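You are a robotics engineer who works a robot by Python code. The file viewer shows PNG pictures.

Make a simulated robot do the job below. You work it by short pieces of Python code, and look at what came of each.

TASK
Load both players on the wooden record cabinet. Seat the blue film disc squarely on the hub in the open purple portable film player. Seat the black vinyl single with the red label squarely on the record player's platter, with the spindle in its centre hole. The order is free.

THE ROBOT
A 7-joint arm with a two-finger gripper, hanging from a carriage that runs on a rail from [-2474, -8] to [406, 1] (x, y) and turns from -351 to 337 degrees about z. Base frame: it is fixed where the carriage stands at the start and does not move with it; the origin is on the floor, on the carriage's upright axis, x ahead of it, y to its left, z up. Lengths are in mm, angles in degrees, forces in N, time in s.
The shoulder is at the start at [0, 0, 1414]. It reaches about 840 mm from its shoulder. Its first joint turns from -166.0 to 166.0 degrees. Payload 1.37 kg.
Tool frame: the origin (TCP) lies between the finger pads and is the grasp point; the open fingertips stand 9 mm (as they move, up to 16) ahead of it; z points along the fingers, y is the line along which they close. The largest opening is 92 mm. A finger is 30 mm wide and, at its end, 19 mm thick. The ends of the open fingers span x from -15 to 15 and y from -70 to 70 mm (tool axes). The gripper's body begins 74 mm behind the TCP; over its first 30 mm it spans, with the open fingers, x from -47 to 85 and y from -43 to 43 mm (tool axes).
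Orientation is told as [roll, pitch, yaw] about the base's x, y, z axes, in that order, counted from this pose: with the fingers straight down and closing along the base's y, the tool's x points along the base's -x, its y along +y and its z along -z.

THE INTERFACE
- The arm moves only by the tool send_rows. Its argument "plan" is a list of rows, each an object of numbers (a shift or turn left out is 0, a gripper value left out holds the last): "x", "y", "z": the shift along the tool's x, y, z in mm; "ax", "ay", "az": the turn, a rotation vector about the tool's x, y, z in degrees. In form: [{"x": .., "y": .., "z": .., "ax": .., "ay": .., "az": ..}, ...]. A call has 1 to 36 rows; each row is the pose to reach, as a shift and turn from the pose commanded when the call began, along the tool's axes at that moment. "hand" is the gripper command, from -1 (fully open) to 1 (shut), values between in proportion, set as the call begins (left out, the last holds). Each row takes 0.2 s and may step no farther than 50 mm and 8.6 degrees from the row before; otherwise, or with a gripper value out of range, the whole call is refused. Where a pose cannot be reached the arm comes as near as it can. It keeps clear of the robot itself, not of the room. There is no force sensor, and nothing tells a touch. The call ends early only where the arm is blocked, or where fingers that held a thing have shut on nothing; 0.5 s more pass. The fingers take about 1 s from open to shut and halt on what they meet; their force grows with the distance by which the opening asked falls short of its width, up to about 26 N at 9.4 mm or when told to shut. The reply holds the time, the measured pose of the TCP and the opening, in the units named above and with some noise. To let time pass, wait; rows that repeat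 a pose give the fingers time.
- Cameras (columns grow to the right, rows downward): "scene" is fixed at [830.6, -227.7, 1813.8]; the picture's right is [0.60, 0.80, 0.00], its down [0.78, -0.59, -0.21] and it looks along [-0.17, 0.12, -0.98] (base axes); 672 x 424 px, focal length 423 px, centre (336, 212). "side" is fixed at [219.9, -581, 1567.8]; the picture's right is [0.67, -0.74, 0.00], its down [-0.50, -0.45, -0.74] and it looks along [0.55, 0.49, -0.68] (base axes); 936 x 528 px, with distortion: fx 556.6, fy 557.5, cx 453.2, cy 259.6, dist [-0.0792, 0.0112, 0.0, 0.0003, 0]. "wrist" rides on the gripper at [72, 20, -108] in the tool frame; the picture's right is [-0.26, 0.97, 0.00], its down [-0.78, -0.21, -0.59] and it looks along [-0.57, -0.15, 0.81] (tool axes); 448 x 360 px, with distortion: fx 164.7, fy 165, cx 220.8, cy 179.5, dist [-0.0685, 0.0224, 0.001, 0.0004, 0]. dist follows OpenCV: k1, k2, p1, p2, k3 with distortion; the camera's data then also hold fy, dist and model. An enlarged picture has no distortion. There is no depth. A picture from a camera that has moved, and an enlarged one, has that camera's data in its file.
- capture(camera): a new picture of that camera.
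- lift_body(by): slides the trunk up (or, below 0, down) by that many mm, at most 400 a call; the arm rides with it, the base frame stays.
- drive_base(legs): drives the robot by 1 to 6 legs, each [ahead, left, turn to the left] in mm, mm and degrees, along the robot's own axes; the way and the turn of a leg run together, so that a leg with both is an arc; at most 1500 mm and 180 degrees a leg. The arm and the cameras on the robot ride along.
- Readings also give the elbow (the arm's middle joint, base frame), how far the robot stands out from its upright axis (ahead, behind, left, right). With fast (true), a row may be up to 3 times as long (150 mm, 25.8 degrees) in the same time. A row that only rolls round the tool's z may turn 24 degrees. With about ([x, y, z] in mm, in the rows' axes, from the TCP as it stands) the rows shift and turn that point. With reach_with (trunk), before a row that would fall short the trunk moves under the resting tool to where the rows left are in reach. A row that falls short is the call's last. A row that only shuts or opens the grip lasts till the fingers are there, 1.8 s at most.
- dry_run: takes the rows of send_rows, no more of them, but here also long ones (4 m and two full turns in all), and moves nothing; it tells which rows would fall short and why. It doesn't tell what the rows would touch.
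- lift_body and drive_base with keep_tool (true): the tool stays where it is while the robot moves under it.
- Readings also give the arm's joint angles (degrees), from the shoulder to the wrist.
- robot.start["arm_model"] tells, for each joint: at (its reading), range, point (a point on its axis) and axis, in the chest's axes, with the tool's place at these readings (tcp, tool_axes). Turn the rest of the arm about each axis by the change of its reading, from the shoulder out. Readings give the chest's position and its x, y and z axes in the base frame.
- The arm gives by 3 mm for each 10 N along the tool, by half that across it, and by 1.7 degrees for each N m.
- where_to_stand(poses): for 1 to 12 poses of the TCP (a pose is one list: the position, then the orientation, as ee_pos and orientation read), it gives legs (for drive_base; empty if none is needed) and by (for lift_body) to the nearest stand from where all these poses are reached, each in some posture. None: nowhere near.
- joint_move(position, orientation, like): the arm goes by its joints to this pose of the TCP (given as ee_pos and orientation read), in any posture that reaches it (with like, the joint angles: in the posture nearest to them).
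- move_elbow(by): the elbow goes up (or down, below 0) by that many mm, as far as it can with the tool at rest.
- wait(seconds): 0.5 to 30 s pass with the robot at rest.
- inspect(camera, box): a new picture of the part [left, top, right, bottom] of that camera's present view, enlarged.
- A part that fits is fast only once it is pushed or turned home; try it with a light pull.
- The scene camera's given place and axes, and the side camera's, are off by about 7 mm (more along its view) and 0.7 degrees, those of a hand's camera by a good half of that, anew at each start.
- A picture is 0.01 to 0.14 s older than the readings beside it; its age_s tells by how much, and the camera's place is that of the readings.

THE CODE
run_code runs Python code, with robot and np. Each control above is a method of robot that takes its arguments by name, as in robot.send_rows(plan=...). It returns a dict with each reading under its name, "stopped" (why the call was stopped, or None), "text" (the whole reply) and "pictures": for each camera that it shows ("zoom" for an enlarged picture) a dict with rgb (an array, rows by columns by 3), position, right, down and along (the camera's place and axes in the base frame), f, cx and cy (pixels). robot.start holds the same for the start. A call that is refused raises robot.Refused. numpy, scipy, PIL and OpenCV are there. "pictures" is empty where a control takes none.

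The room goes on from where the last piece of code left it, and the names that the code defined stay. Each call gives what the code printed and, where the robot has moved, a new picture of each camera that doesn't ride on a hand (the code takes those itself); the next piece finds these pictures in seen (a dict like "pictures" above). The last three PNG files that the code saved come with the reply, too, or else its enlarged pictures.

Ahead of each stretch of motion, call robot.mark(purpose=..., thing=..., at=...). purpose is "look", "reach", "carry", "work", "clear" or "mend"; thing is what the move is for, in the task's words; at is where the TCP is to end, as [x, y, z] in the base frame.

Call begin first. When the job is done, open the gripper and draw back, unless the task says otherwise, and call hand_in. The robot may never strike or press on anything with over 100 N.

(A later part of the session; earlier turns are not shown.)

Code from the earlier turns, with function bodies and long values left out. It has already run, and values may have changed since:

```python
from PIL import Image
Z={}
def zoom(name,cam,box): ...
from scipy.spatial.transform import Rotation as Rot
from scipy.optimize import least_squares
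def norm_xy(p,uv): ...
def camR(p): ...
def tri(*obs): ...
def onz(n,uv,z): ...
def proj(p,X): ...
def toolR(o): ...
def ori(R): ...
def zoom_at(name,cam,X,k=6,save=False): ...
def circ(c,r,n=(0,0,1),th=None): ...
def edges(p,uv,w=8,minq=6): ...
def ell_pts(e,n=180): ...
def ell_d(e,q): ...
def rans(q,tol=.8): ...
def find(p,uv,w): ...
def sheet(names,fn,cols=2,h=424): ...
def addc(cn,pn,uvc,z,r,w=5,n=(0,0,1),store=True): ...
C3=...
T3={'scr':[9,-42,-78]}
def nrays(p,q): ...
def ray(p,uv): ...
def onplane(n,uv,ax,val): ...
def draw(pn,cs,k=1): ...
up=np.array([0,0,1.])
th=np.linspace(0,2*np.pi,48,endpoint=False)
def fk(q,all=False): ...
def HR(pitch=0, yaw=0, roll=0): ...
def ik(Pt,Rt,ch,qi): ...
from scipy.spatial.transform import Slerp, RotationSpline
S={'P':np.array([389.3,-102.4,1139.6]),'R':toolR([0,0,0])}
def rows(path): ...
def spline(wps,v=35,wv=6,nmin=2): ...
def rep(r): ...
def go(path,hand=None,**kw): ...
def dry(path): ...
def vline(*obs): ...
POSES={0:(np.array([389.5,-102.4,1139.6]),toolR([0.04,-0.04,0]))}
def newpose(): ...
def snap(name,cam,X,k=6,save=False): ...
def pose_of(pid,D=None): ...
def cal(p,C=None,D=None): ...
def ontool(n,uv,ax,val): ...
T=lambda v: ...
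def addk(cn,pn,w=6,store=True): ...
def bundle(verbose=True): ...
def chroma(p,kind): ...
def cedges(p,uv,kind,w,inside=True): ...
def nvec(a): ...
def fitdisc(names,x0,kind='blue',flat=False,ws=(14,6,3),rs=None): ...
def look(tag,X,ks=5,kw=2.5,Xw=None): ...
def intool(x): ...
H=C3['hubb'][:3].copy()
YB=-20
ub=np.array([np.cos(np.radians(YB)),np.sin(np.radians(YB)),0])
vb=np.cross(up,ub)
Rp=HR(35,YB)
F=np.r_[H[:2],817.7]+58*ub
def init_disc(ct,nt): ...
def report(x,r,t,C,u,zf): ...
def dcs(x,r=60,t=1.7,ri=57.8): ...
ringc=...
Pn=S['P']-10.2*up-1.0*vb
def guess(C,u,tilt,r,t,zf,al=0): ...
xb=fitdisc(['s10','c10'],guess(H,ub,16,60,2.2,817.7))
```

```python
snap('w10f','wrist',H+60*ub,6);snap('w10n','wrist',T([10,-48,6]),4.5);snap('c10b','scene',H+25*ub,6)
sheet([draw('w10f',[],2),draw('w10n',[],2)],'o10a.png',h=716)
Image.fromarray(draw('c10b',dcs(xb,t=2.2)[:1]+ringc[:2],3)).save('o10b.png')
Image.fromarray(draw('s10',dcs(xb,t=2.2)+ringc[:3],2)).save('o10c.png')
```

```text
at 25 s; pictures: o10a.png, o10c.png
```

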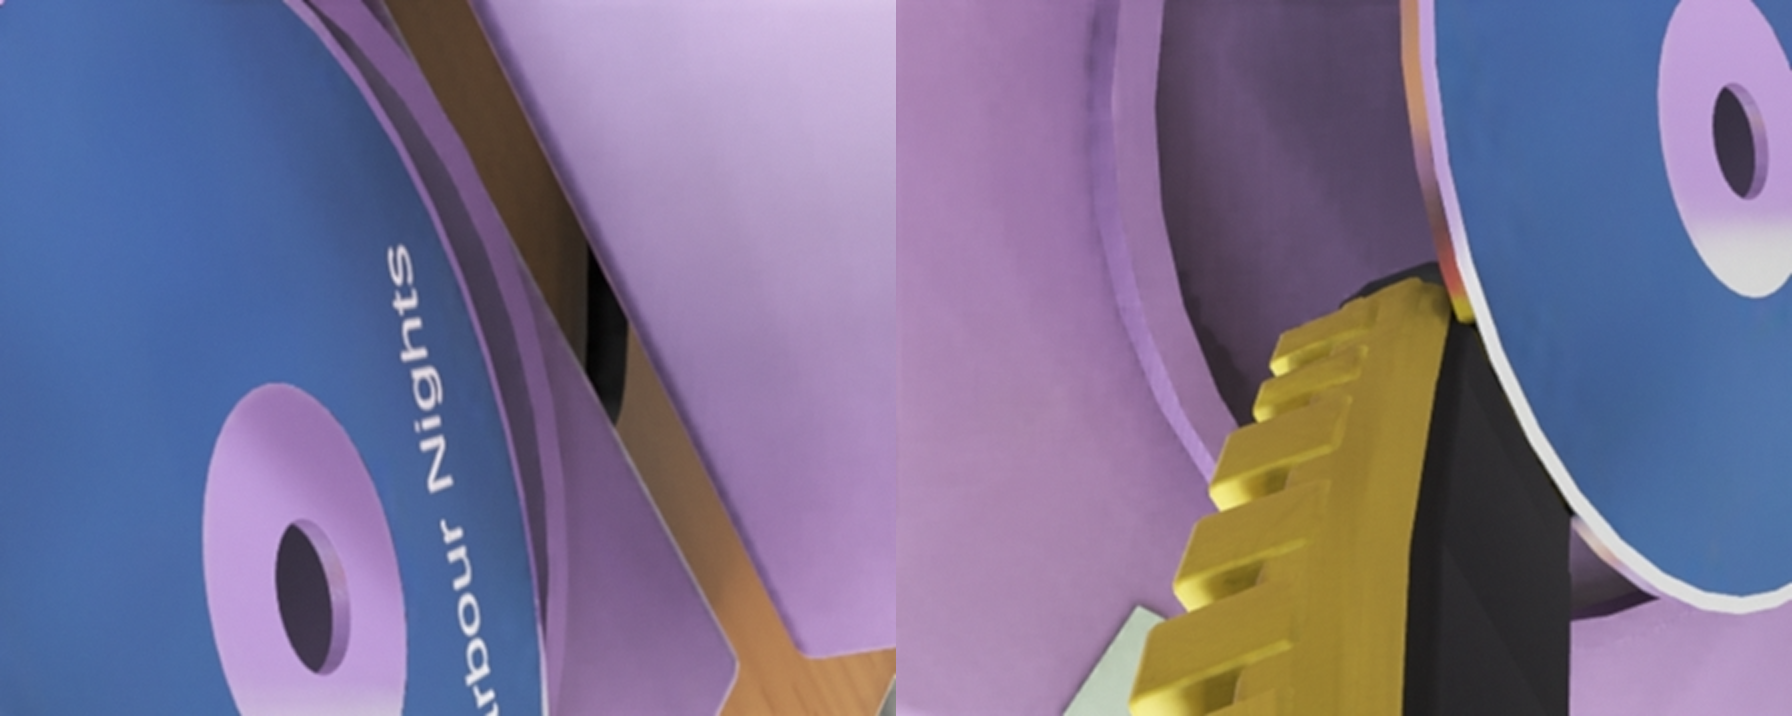

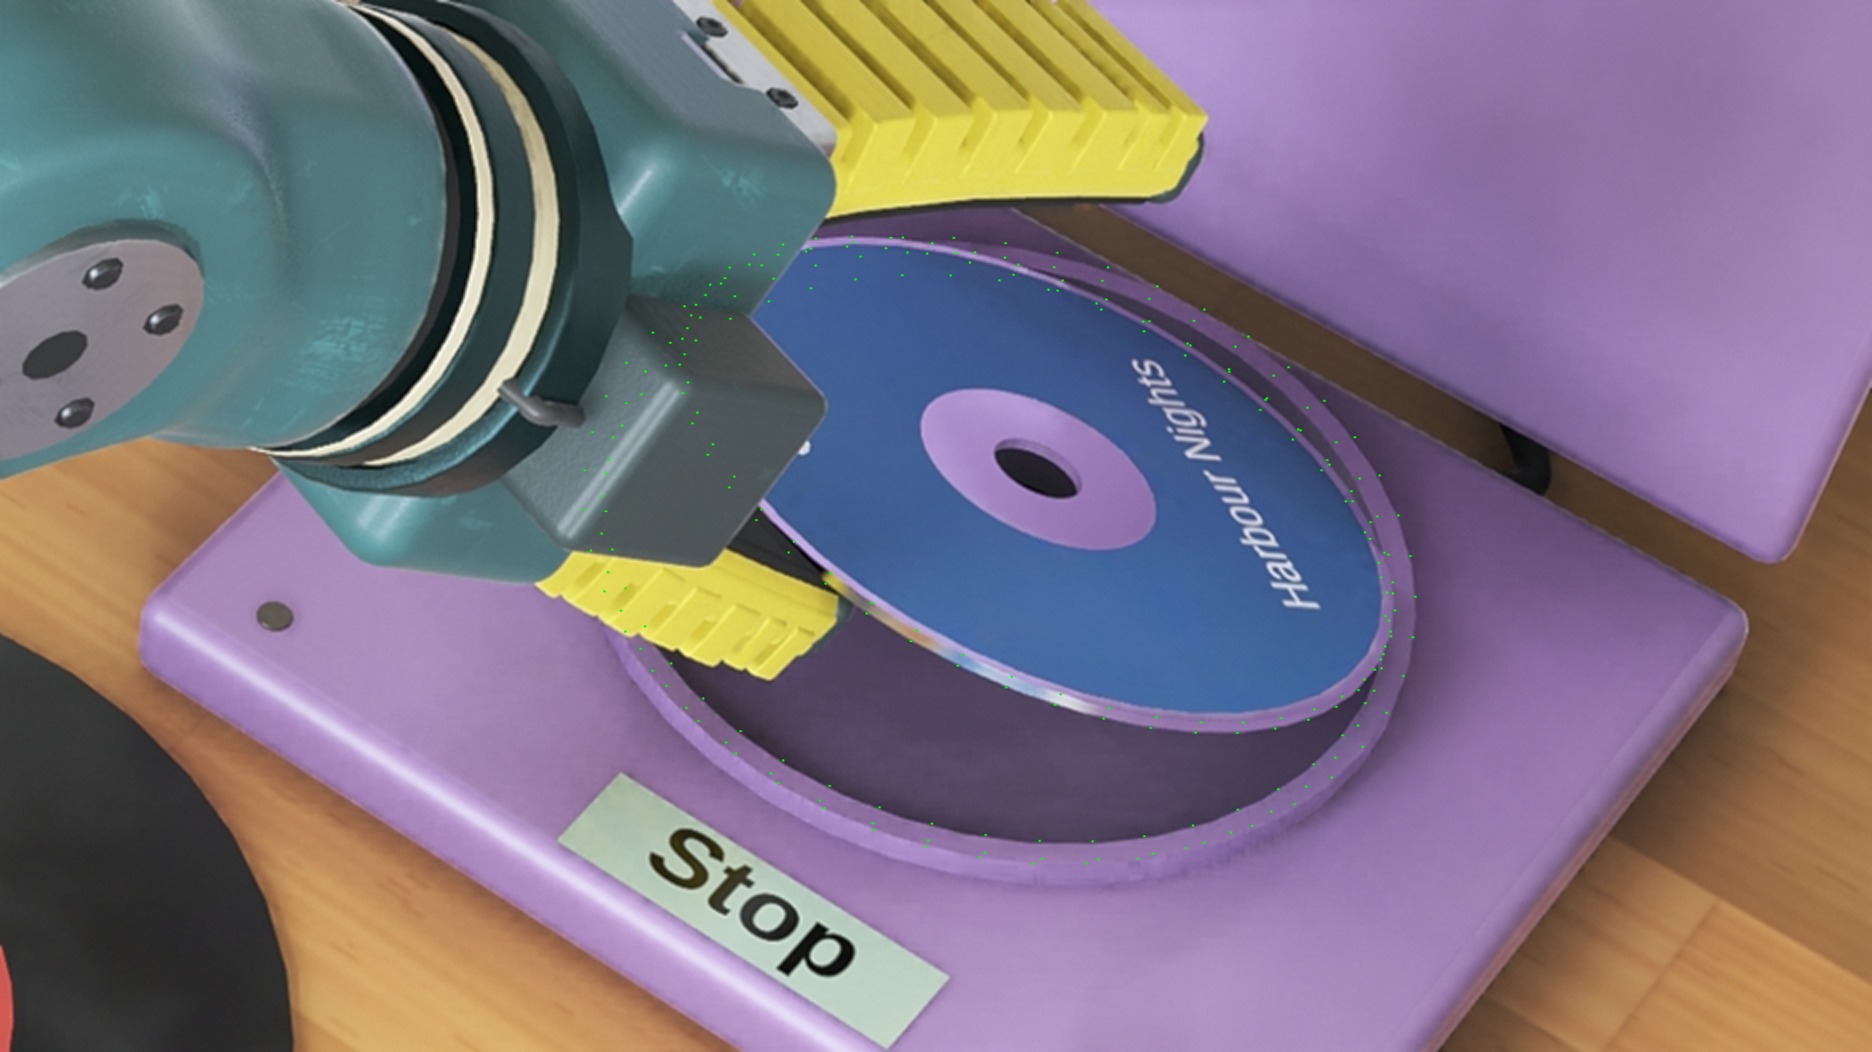

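```python
for nm,uv,x in(('padtip',(556,315),12.9),('pad j',(514,550),13.5),('back',(381,335),14.5),('nail',(534,263),12),('nail2',(459,292),12),('padfar',(676,520),-12),('padfar2',(674,700),-12.5)):
    print(nm,ontool('w10n',np.array(uv)/2,0,x))
def tl(X): return (S['R'].T@(np.array(X)-S['P'])).round(1)
a,e=tri(('s10',(356,13.5)),('c10',(299.5,54)));b,e2=tri(('s10',(391,49)),('c10',(255,68)));print(tl(a),tl(b),e,e2)
for uv in((775,680),(838,597),(850,612),(808,652)):print(ontool('s10',np.array(uv)/2,0,-14))
print(POSES[S['pid']][0]-S['P'])
# ring radii from the scene camera
for pn in('c_ring','s_ring'):
    for r_ in(63,66.8):
        p=cal(Z[pn]);q=edges(p,proj(p,circ(H+5*up,r_)),3,2);X=np.array([onz(pn,u,H[2]+5) for u in q]);print(pn,np.percentile(np.linalg.norm(X[:,:2]-H[:2],axis=1),[20,50,80]).round(2))
p=cal(Z['c5b']);c=C3['bin2'][:3]
for r_ in(7.5,60):
    q=edges(p,proj(p,circ(c,r_)),2.5,2);X=np.array([onz('c5b',u,c[2]) for u in q]);print(np.percentile(np.linalg.norm(X[:,:2]-c[:2],axis=1),[20,50,80]).round(2))
```

```text
padtip [ 12.9 -39.2   2.5]
pad j [ 13.5 -32.9 -33.4]
back [ 14.5 -57.2   4. ]
nail [ 12.  -45.9  16.9]
nail2 [ 12.  -53.6  14.5]
padfar [-12.  -37.    0.5]
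padfar2 [-12.5 -32.7 -24.8]
[  8.   38.9 -82.1] [ -8.4  39.  -82.2] [0.0, 0.0] [0.0, 0.0]
[-14.  -58.3   6.6]
[-14.  -40.9   6.1]
[-14.  -43.4  11.9]
[-14.  -52.1   9.3]
[-0.04328002 -0.6602634  -0.61775744]
c_ring [62.2  62.6  62.71]
c_ring [66.7 66.8 66.9]
s_ring [61.99 62.75 63.38]
s_ring [65.91 66.72 67.42]
[7.29 7.39 7.4 ]
[59.8  59.89 60.  ]
at 25 s; pictures: none, as the robot has not moved
```

```python
def about(ct,dst,Rn,n):
    c0=T(ct);sl=Slerp([0,1],Rot.from_matrix([S['R'],Rn]));out=[]
    for i in range(1,n+1):
        s=.5-.5*np.cos(np.pi*i/n);Ri=sl(s).as_matrix();c=dst(c0,s) if callable(dst) else c0+s*np.array(dst);out.append((c-Ri@ct,Ri))
    return out
ct=np.array([0,-40.2,1.2])
path=about(ct,lambda c0,s:c0-7.5*s*up-(2.15*s+2.7*s**3)*ub+.4*s*vb,HR(18,YB),6)
robot.mark(purpose='carry',thing='blue film disc',at=path[-1][0].round().tolist())
go(path);newpose()
look('11',H+[-20,0,15],ks=5.5,kw=2.5,Xw=H+[-25,0,10])
xb=fitdisc(['s11','c11'],guess(H,ub,14.5,60,2.2,815.7));report(xb,60,2.2,H,ub,815.7)
```

```text
t 26.7 stop None cmd [ 824.5 -309.9  884.3] meas [ 823.4 -311.4  882. ] err [-1.1 -1.5 -2.3  0.   0.3 -0. ] w 72.1 q [27.2, -13.6, 73.8, 38.1, 14.4, -27.5, 74.9] chest [286.0, 1.0, 1157.5]
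disc [ 871.23 -327.35  832.55    3.56   13.42] [('s11', 57.8, 118, 149, 0.24), ('s11', 19.93, 180, 180, 0.02), ('c11', 57.8, 161, 161, 0.24), ('c11', 19.93, 151, 151, 0.24)]
tilt 13.88 dir -15.0 low edge above floor 0.32 high edge 29.1; lands at along 2.20 left -0.21; centre left -0.01 hi in tool [ -5.5 -40.3   3.9]
at 27 s; pictures: scene, side, s11.png, c11.png, w11.png
```

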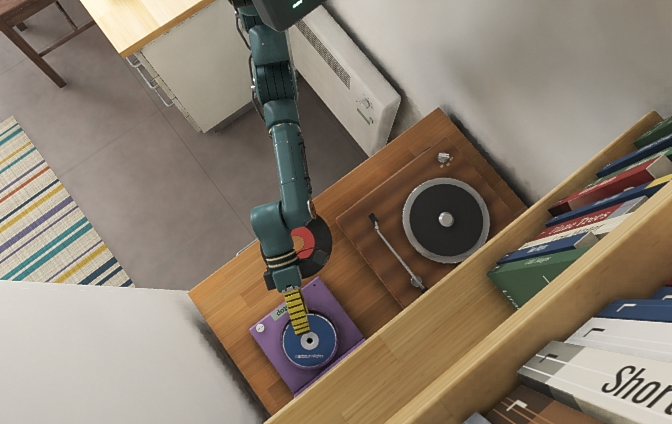

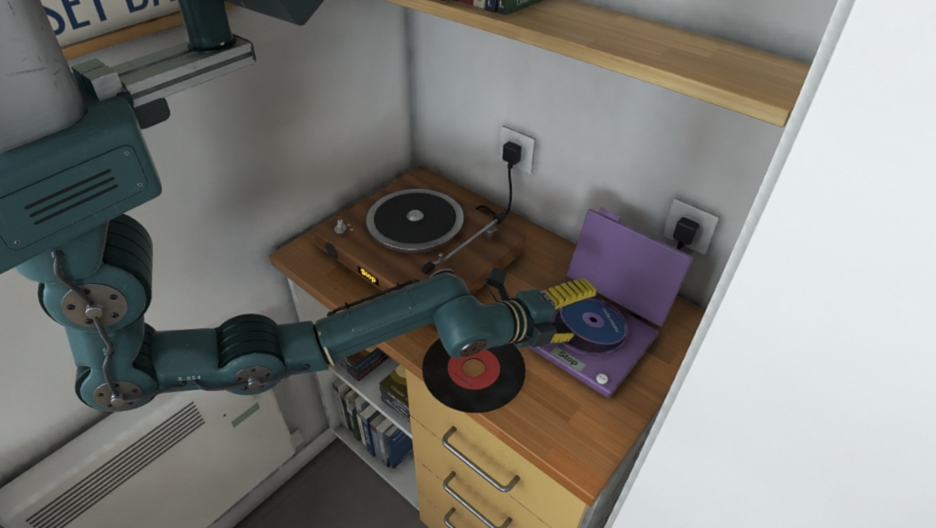

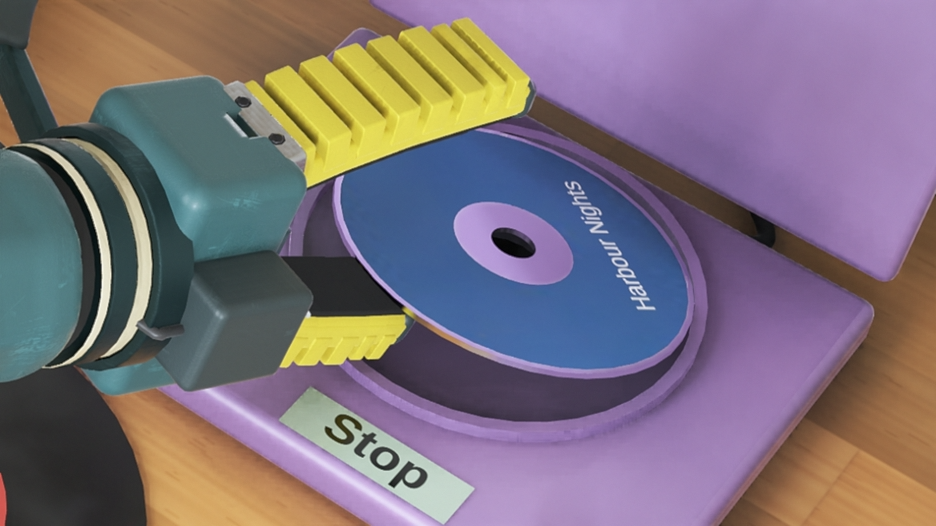

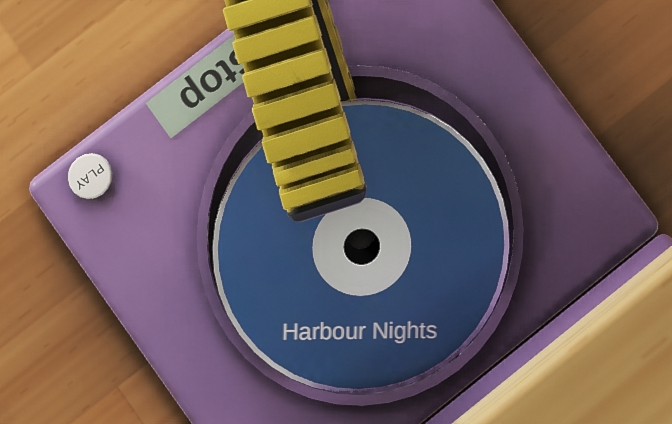

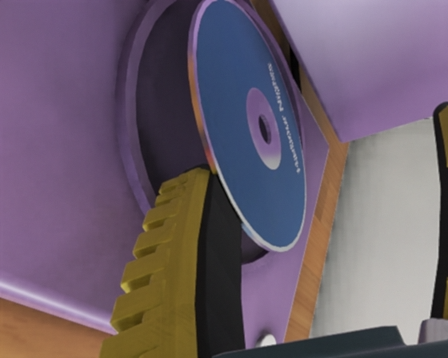

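```python
ct=np.array([0,-40.3,3.9])
path=about(ct,[0,0,0],HR(6,YB),4);Pe,Re=path[-1]
path+=[(Pe-1.2*ub,Re),(Pe-2.4*ub,Re)]
robot.mark(purpose='carry',thing='blue film disc',at=path[-1][0].round().tolist())
go(path);newpose()
look('12',H+[-20,0,15],ks=5.5,kw=2.5,Xw=H+[-25,0,10])
xb=fitdisc(['s12','c12'],xb);report(xb,60,2.2,H,ub,815.7)
```

```text
t 28.4 stop None cmd [ 814.4 -306.2  885.3] meas [ 814.  -306.8  884.4] err [-0.4 -0.6 -0.9  0.2  0.2 -0.1] w 72.1 q [28.4, -17.3, 66.6, 48.3, 30.9, -16.0, 59.3] chest [285.8, 1.1, 1157.5]
disc [ 871.83 -326.84  832.59    3.72   13.42] [('s12', 57.8, 119, 147, 0.25), ('s12', 19.93, 180, 180, 0.01), ('c12', 57.8, 161, 161, 0.23), ('c12', 19.93, 180, 180, 0.24)]
tilt 13.92 dir -15.7 low edge above floor 0.32 high edge 29.2; lands at along 2.58 left 0.51; centre left 0.68 hi in tool [ -4.2 -39.9   6.6]
at 29 s; pictures: scene, side, s12.png, c12.png, w12.png
```

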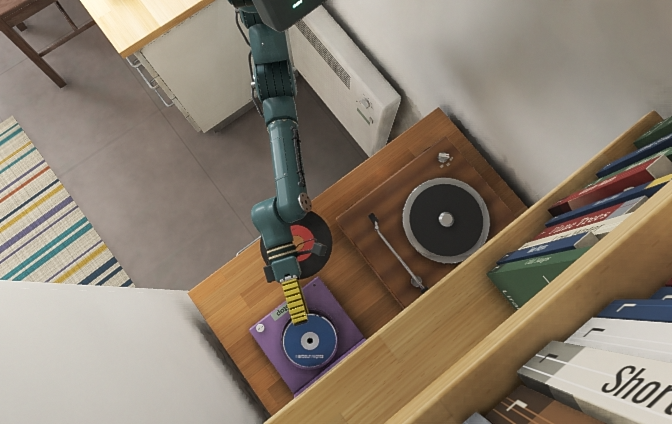

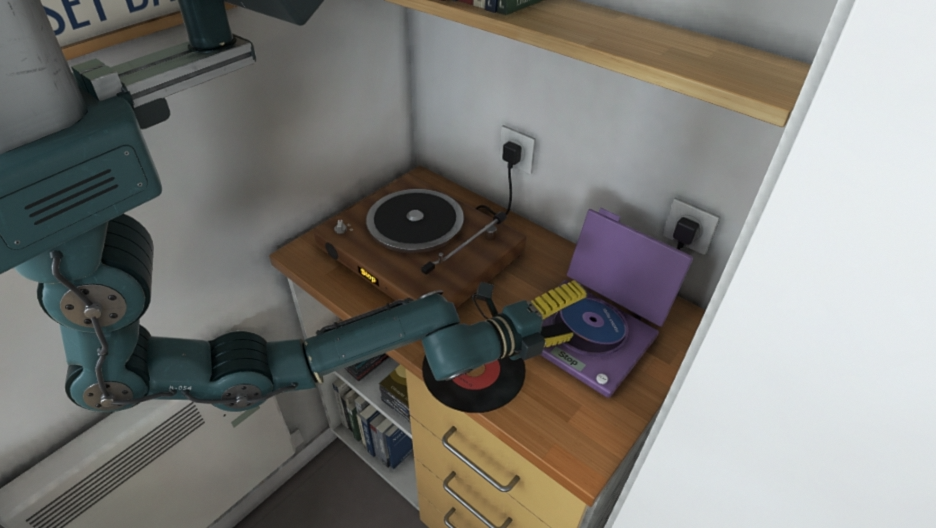

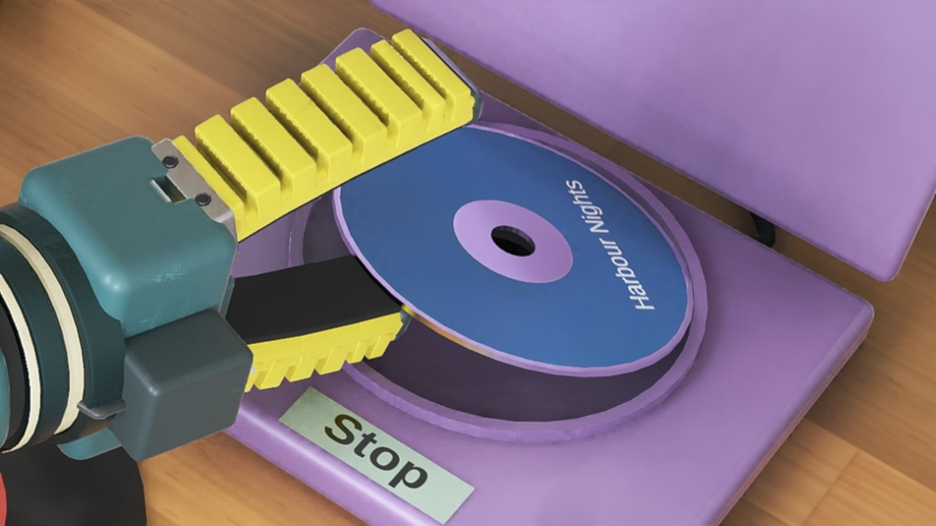

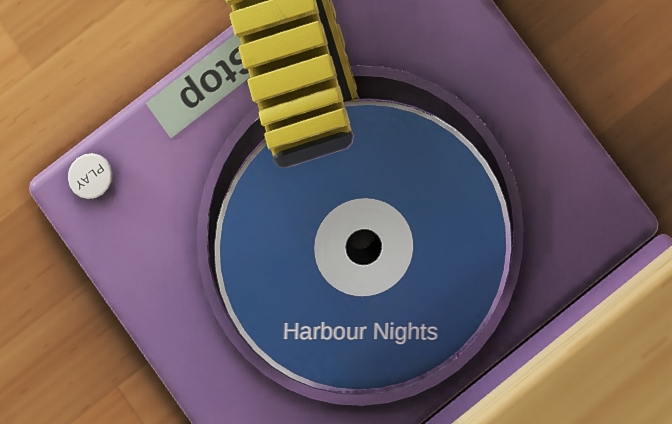

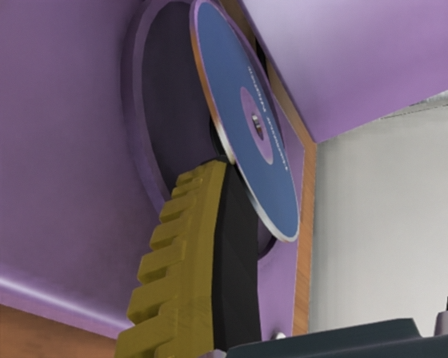

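```python
ct=np.array([0,-40,6.6])
path=about(ct,lambda c0,s:c0-3.5*s*up-15*s**2*ub-.5*s*vb,HR(32,YB),7)
robot.mark(purpose='clear',thing='blue film disc',at=path[-1][0].round().tolist())
go(path);newpose()
look('13',H+[-10,0,5],ks=6,kw=2.5,Xw=H+[-15,0,5])
xb=fitdisc(['s13','c13'],guess(H,ub,4,60,2.2,817,1),ws=(20,10,5,3));report(xb,60,2.2,H,ub,815.7);print(xb[:3]-H)
```

```text
t 30.2 stop None cmd [ 817.  -307.7  878.7] meas [ 816.  -309.2  877.4] err [-1.  -1.5 -1.3 -0.2 -0.2  0.1] w 72.1 q [26.8, -9.6, 76.6, 34.1, 8.2, -43.4, 80.4] chest [285.4, 1.1, 1164.7]
disc [ 870.42 -326.43  824.87    0.74    5.44] [('s13', 57.8, 129, 153, 0.24), ('s13', 19.93, 180, 180, 0.02), ('c13', 57.8, 161, 161, 0.24), ('c13', 19.93, 135, 145, 0.25)]
tilt 5.49 dir -7.8 low edge above floor 1.24 high edge 12.7; lands at along 2.92 left 0.47; centre left 0.58 hi in tool [-12.  -43.7  25. ]
[ 3.38851471 -0.62046312  6.53360776]
at 30 s; pictures: scene, side, s13.png, c13.png, w13.png
```

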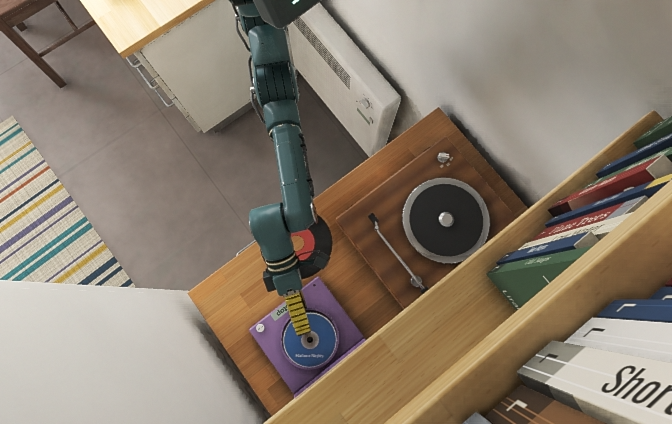

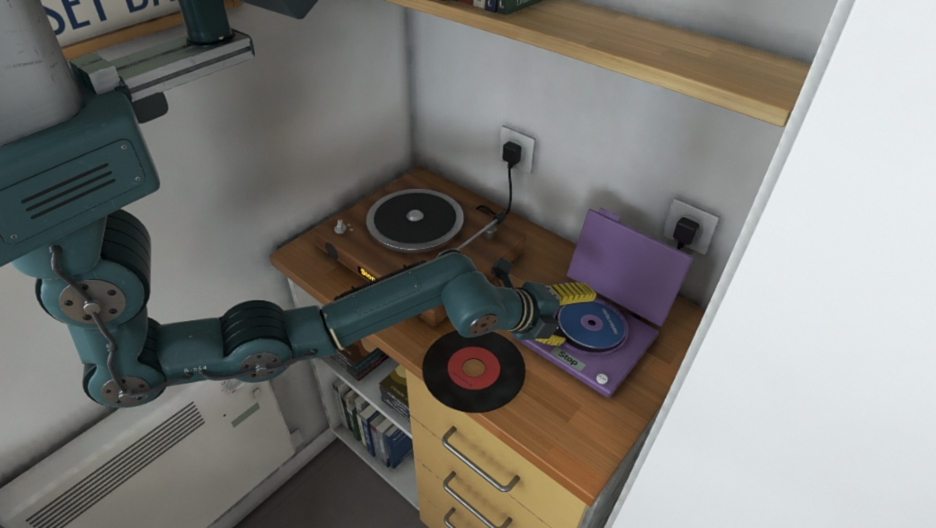

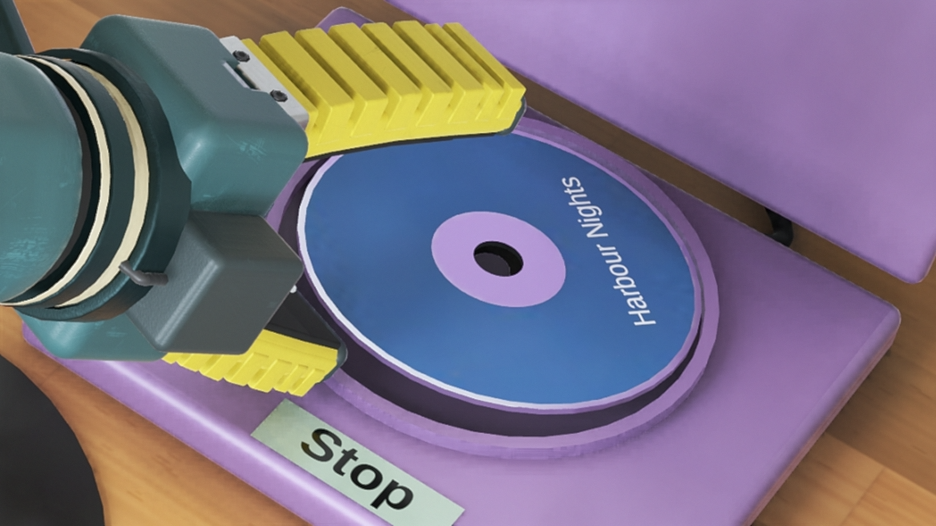

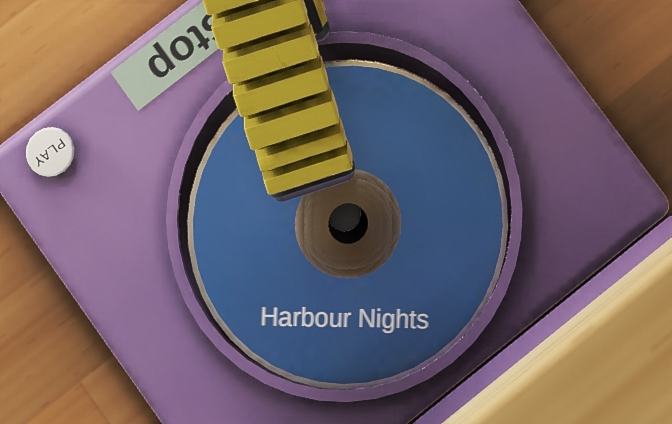

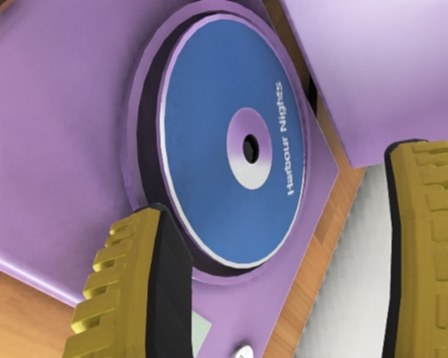

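```python
Y2=-10;u2=np.array([np.cos(np.radians(Y2)),np.sin(np.radians(Y2)),0]);v2=np.cross(up,u2);R2=HR(58,Y2)
tipc=np.array([0,-18.2,9.])
Pc=np.r_[H[:2],823.3]+20*u2-R2@tipc;print(Pc)
path=spline([([838,-314,884],HR(43,-16)),(Pc+[-10,2,28],HR(55,-11)),(Pc+[0,0,5.5],R2)],v=12,wv=3)
d=robot.dry_run(plan=rows(path));print(len(path),d['text'])
if 'every row is in reach' in d['text']:
    robot.mark(purpose='reach',thing='blue film disc',at=Pc.round().tolist())
    go(path,hand=1);newpose()
    look('14',T([0,5,-25]),ks=5.5,kw=4,Xw=T([5,-10,10]))
```

```text
[ 897.23232933 -331.13809417  840.57696347]
12 every row is in reach
t 33.1 stop None cmd [ 897.2 -331.1  846.1] meas [ 897.2 -331.8  844.2] err [-0.  -0.7 -1.9  0.1  0.3 -0.2] w 0.1 q [26.4, 59.0, 19.3, 10.3, 10.0, -58.2, 70.9] chest [285.3, 1.3, 1164.7]
at 33 s; pictures: scene, side, s14.png, c14.png, w14.png
```

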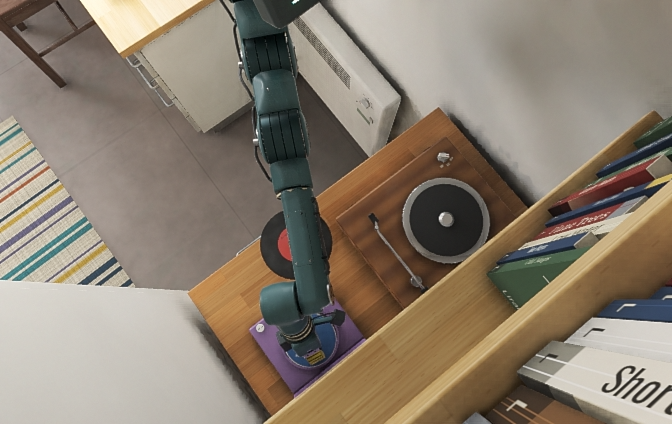

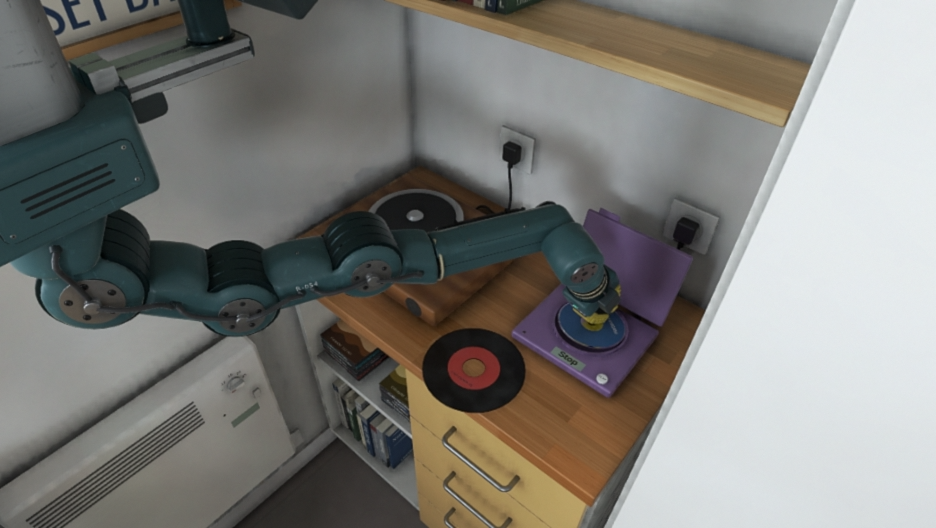

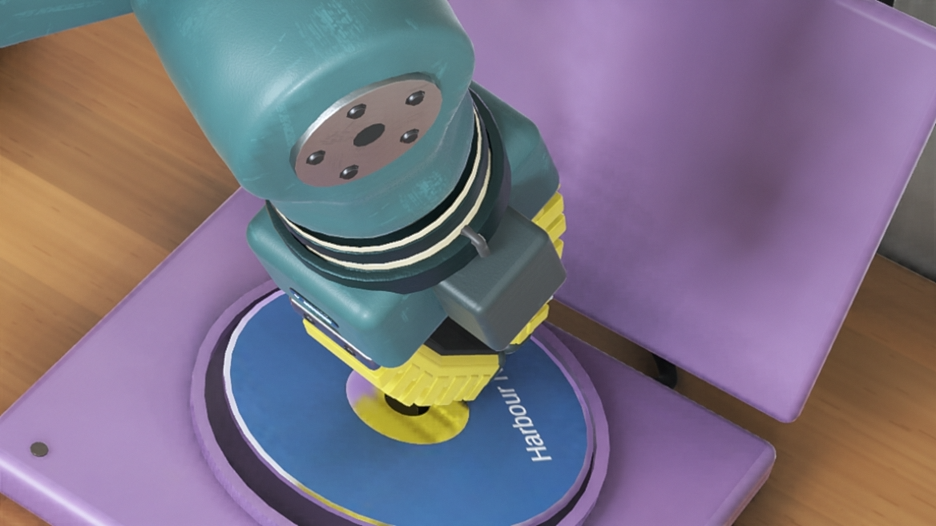

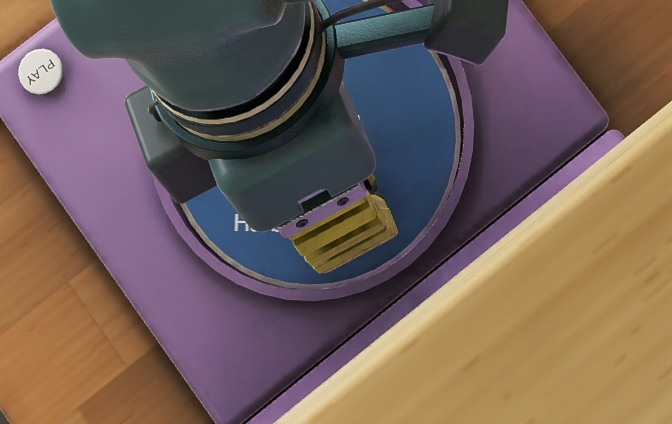

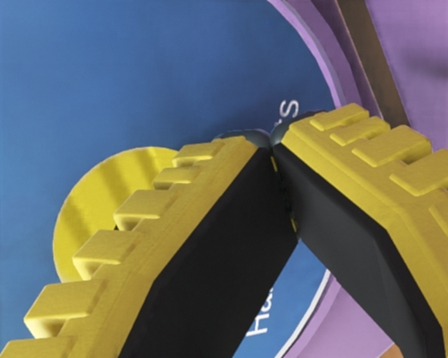

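```python
def tooloff(obs):
    f=lambda d:np.concatenate([proj(cal(Z[n]),T(x)+d)[0]-uv for n,x,uv in obs]);s=least_squares(f,np.zeros(3));print('tool offset',s.x.round(2),s.fun.round(1));return s.x
sc=T3['scr'];bk=T3['back']
d=tooloff([('c14',sc*[1,-1,1],(343.5,202)),('c14',sc*[-1,-1,1],(302,222.5)),('s14',bk*[-1,1,1],(476,399.5)),('s14',T3['padtip']*[-1,1,1],(499,356))])
snap('w14b','wrist',xb[:3],2)
xw=fitdisc(['w14b'],xb,ws=(8,4,3));print('wrist says tool offset',(POSES[S['pid']][0]-S['P']-(xw[:3]-xb[:3])).round(2))
n=nvec(xb[3:])
for v in([14.6,-18.2,9],[-14.6,-18.2,9],[0,-9.7,13.7]): print('gap',((T(v)+d-xb[:3])@n).round(2))
```

```text
tool offset [-0.51  0.59 -2.81] [-0.9  0.3  0.1  1.5 -1.9  0.6  0.1 -0.7]
disc [ 871.2  -327.68  825.81    0.69    5.26] [('w14b', 57.8, 100, 116, 0.21), ('w14b', 19.93, 67, 67, 0.03)]
wrist says tool offset [-0.79  0.98 -1.69]
gap 2.7
gap 2.59
gap 4.08
at 33 s; pictures: 164_zoom.png
```

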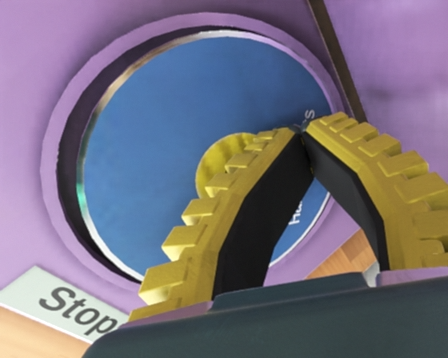

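```python
P0=S['P'].copy()
robot.mark(purpose='work',thing='blue film disc',at=(P0-4.2*up-6*u2).round().tolist())
go([(P0-2.5*up,R2),(P0-4.2*up,R2)]+[(P0-4.2*up-a*u2,R2) for a in(1,2.5,4,5.2,6)]);newpose()
look('15',H+[0,0,5],ks=6,kw=2.2,Xw=H+[0,0,5])
xb=fitdisc(['s15','c15'],np.r_[H+[1,0,4],0,2.5],ws=(20,10,5,3));print(xb[:3]-H)
```

```text
t 34.5 stop None cmd [ 891.3 -330.1  841.9] meas [ 891.6 -330.6  841.9] err [ 0.3 -0.5  0.   0.1  0.3 -0.3] w 0.1 q [26.7, 54.8, 24.3, 10.2, 10.0, -59.0, 70.9] chest [285.3, 1.2, 1164.7]
disc [ 868.19 -325.82  821.44    0.01    0.13] [('s15', 57.8, 125, 129, 0.23), ('s15', 19.93, 102, 106, 0.01), ('c15', 57.8, 109, 114, 0.24), ('c15', 19.93, 24, 34, 0.25)]
[ 1.15519104 -0.00240386  3.11016457]
at 35 s; pictures: scene, side, s15.png, c15.png, w15.png
```

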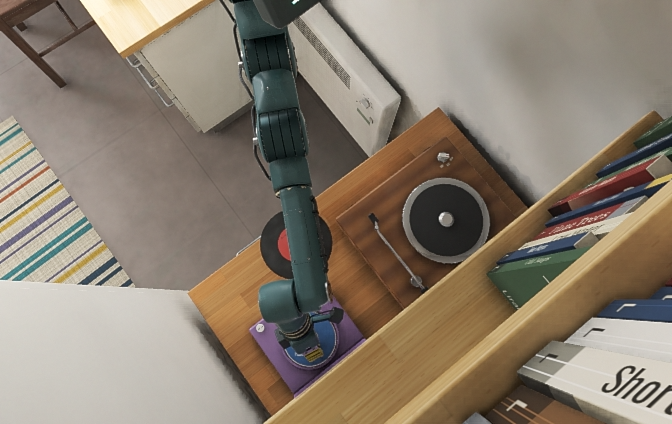

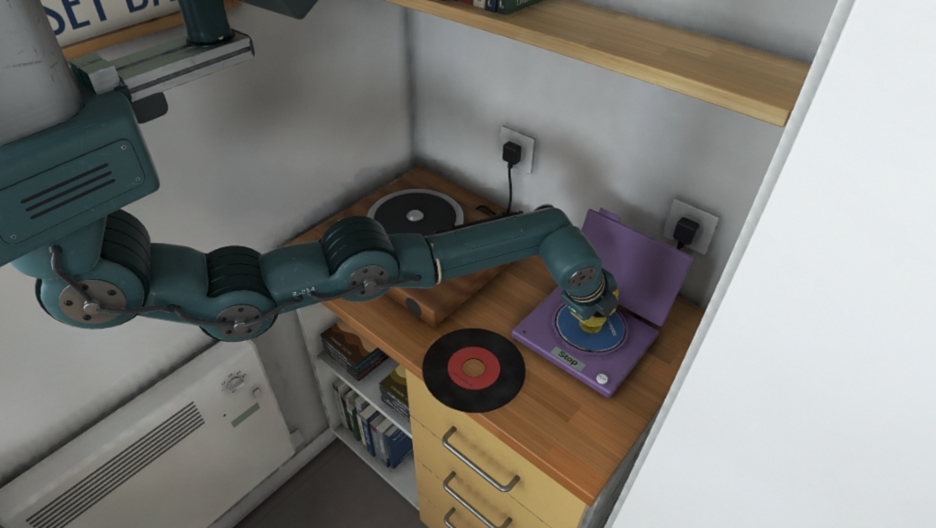

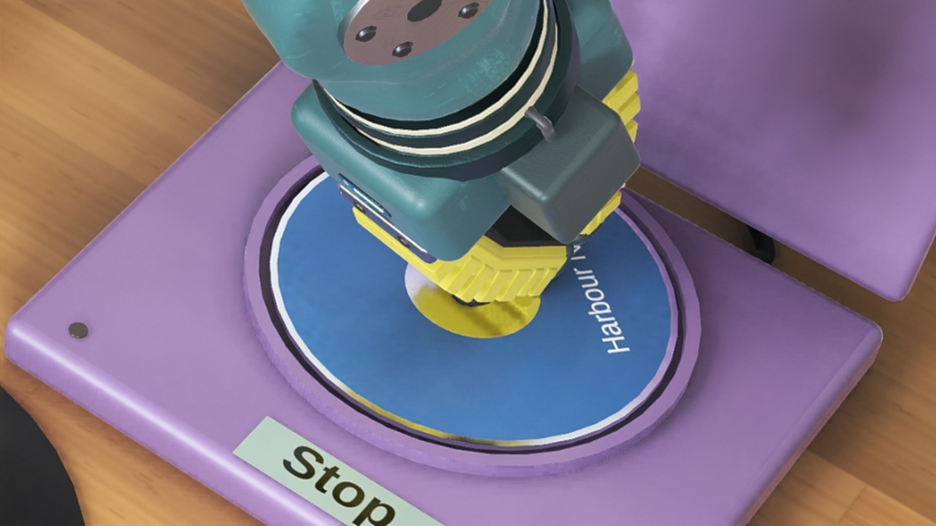

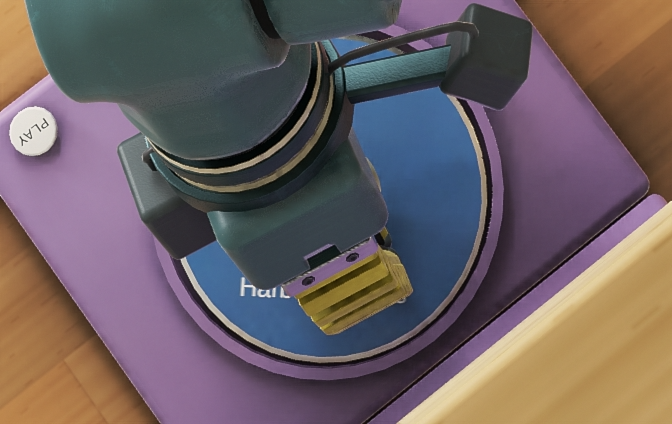

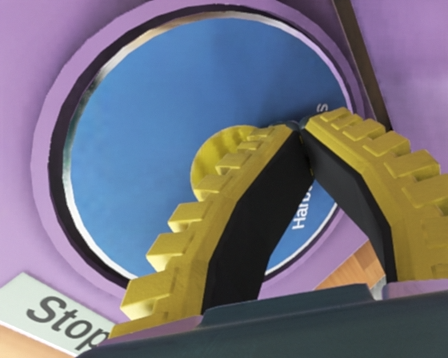

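```python
P0=S['P'].copy()
robot.mark(purpose='work',thing='blue film disc',at=(P0-3.2*up-2*u2).round().tolist())
go([(P0-1.2*up-.8*u2,R2),(P0-2.4*up-1.6*u2,R2),(P0-3.2*up-2.2*u2,R2)]);newpose()
look('16',H+[0,0,5],ks=6,kw=2.2,Xw=H+[0,0,5])
xb=fitdisc(['s16','c16'],xb,ws=(10,5,3));print(xb[:3]-H)
```

```text
t 35.4 stop None cmd [ 889.2 -329.7  838.7] meas [ 891.4 -330.5  841.7] err [ 2.2 -0.8  3.   0.1 -0.1 -0.2] w 0.1 q [26.7, 53.2, 26.0, 10.4, 10.0, -59.1, 70.8] chest [286.3, 0.4, 1163.1]
disc [ 868.19 -325.83  821.46    0.02    0.23] [('s16', 57.8, 124, 128, 0.22), ('s16', 19.93, 101, 103, 0.0), ('c16', 57.8, 111, 114, 0.21), ('c16', 19.93, 23, 33, 0.27)]
[ 1.15522264 -0.02037946  3.12251941]
at 35 s; pictures: scene, side, s16.png, c16.png, w16.png
```

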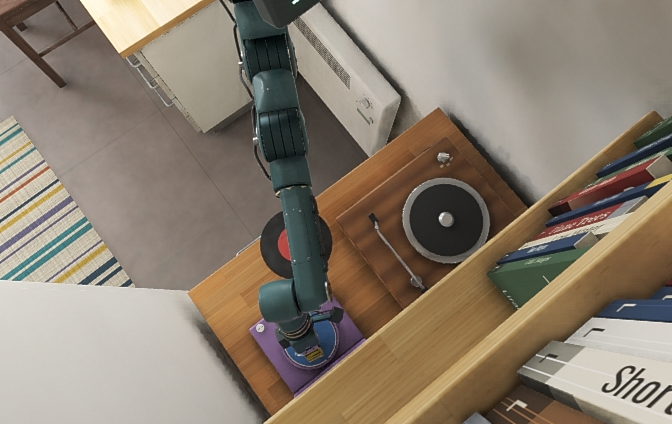

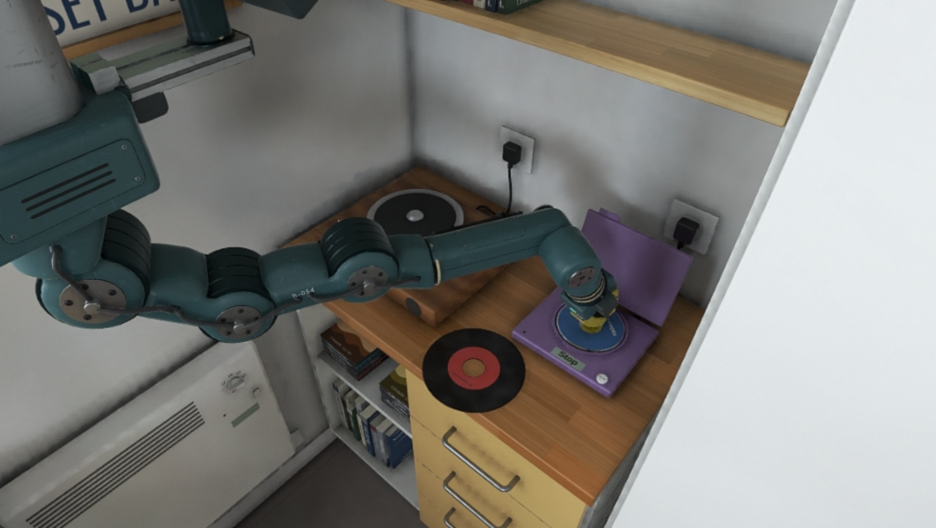

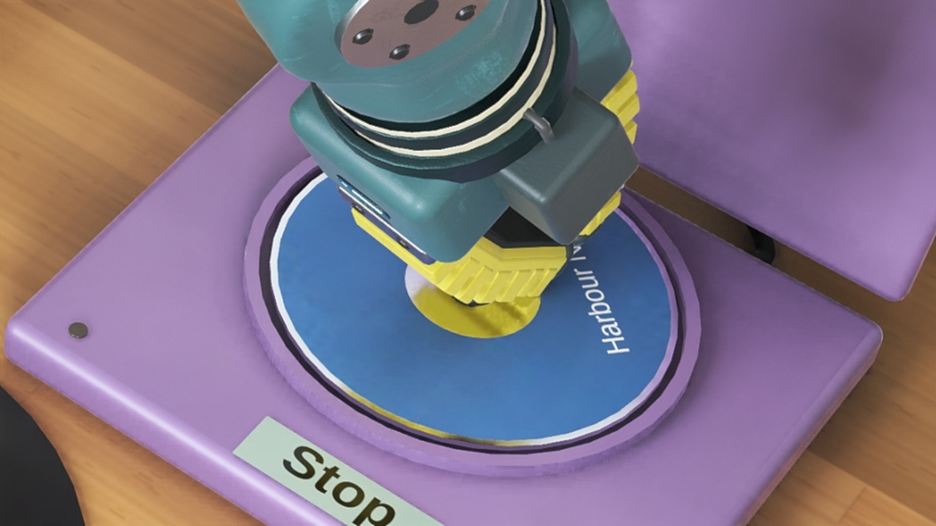

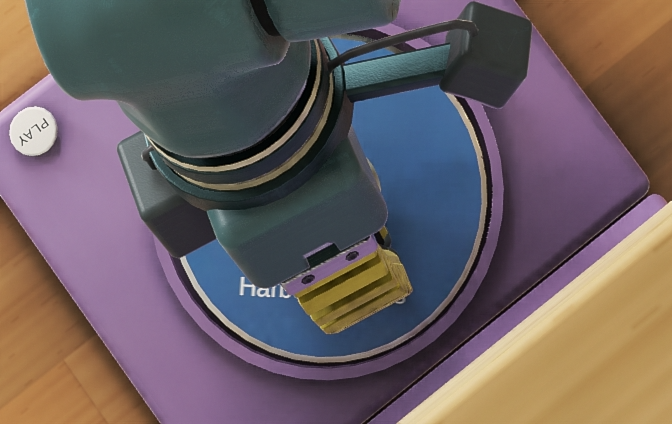

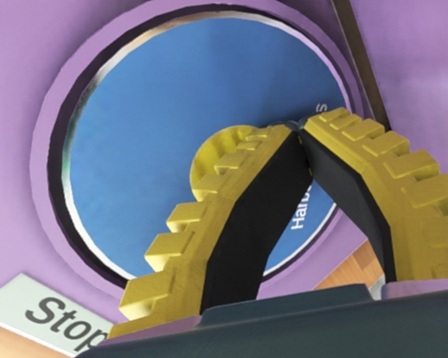

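```python
P0=S['P'].copy()
robot.mark(purpose='clear',thing='blue film disc',at=[880,-328,872])
go([(P0+4*up+2*u2,R2),(P0+15*up+1*u2,R2),([880,-328,872],HR(55,-10))])
path=spline([([760,-292,897],HR(40,-9)),([620,-242,872],HR(19,-4)),([557,-224,838],HR(7,-1)),([553,-221.5,803],HR(0))],v=36,wv=6)
d=robot.dry_run(plan=rows(path));print(len(path),d['text'])
if 'every row is in reach' in d['text']:
    robot.mark(purpose='reach',thing='black vinyl single',at=[589,-222,802])
    go(path,hand=.3);newpose()
    look('17',[615,-222,801],ks=3.6,kw=2.5)
```

```text
t 36.4 stop None cmd [ 880. -328.  872.] meas [ 881.7 -329.3  872.2] err [ 1.7 -1.3  0.2  0.2  0.3 -0.4] w 0.1 q [27.2, 42.0, 41.7, 12.9, 10.6, -63.5, 71.2] chest [285.9, 0.7, 1163.0]
12 every row is in reach
t 39.2 stop None cmd [ 553.  -221.5  803. ] meas [ 552.  -223.5  802.3] err [-1.  -2.  -0.7  0.1  0.2 -0.1] w 32.8 q [78.9, -49.9, 59.7, 77.0, 90.5, -78.8, -3.1] chest [284.9, 0.8, 1163.8]
at 39 s; pictures: scene, side, s17.png, c17.png, w17.png
```

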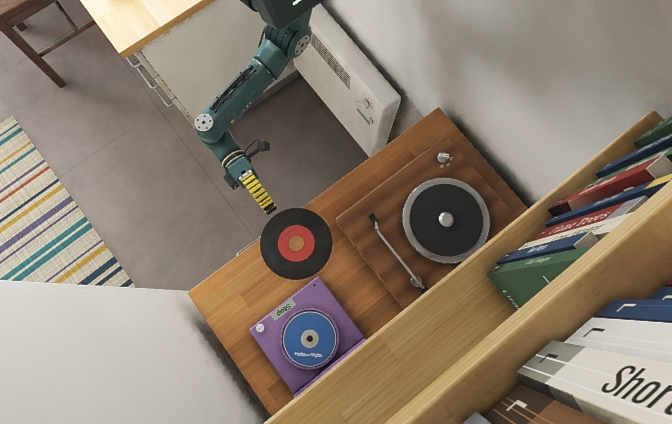

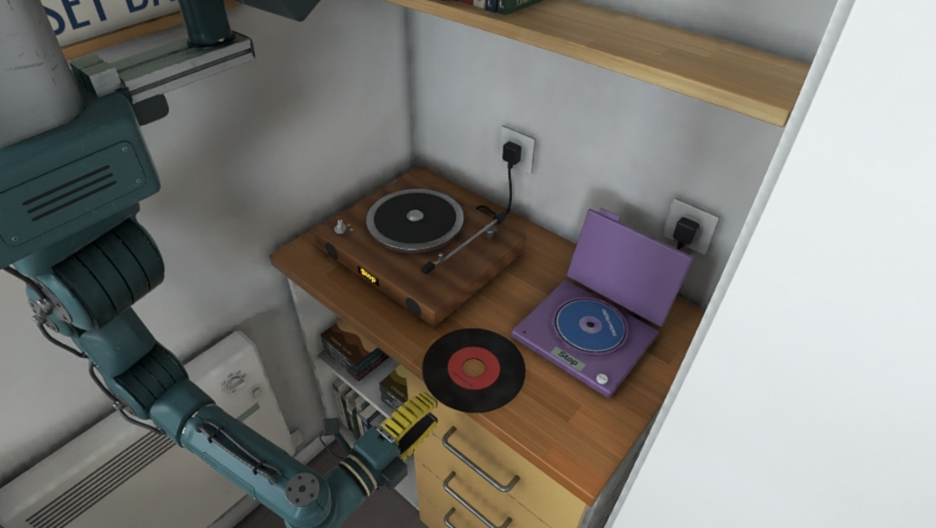

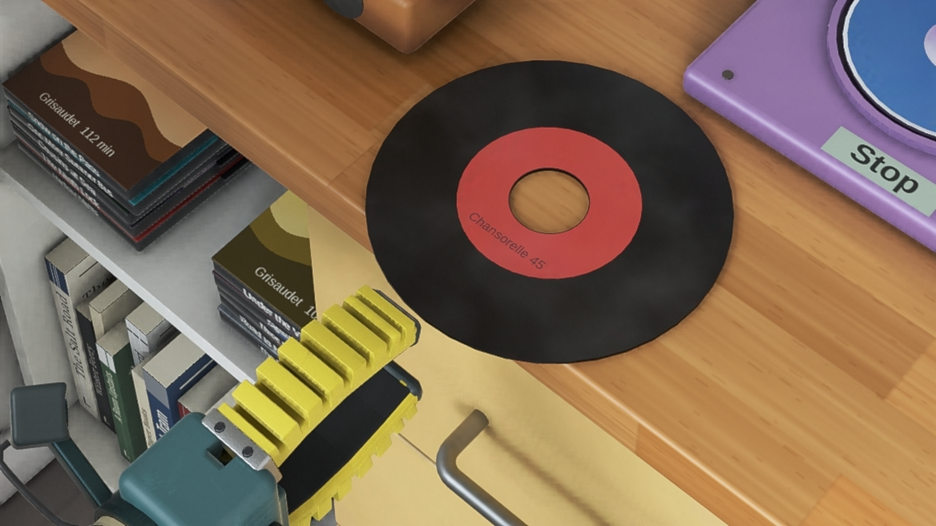

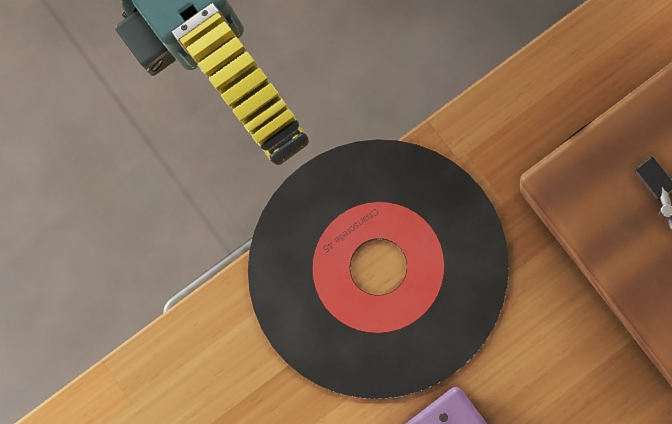

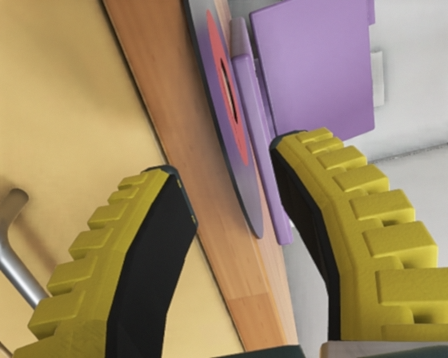

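```python
s5=T3['scr5']
d=tooloff([('c17',s5*[1,-1,1],(204.5,13)),('c17',s5*[-1,-1,1],(184.5,28)),('s17',s5*[1,-1,1],(220,427.5)),('s17',s5*[-1,-1,1],(248,452.5))])
print('edge',onz('c17',(401,139),797.3),onz('c17',(246,254),797.3),onz('c17',(585,0),797.3),onz('c17',(20,423),797.3))
print('side edge',onplane('s17',(540,381),0,608),onplane('s17',(330,215),0,608))
xv=fitdisc(['s17','c17'],np.r_[C3['vlab'][:3],0,0],'red',ws=(6,3))
snap('sB','side',H,6,True);snap('cB','scene',H,6,True)
xb=fitdisc(['sB','cB'],xb,ws=(6,3));print(xb[:3]-H)
snap('wB','wrist',H,6,True)
```

```text
tool offset [-0.52 -1.53 -0.55] [ 0.1  0.3 -0.  -0.5  0.3  0.4 -0.2 -0.4]
edge [ 608.88172439 -158.06812964  797.3       ] [ 609.91028143 -288.2049903   797.3       ] [606.18380705   3.11102195 797.3       ] [ 612.0709474  -471.14819003  797.3       ]
side edge [ 608.  -271.2  774.5] [ 608.  -136.9  777.4]
disc [ 671.44 -222.22  801.93   -0.02    0.14] [('s17', 44.02, 180, 180, 0.01), ('c17', 44.02, 180, 180, 0.0)]
disc [ 868.13 -325.8   821.27    0.02    0.13] [('sB', 57.8, 180, 180, 0.2), ('sB', 19.93, 180, 180, 0.22), ('cB', 57.8, 180, 180, 0.25), ('cB', 19.93, 180, 180, 0.25)]
[1.09378944 0.01263958 2.93388282]
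at 39 s; pictures: sB.png, cB.png, wB.png
```

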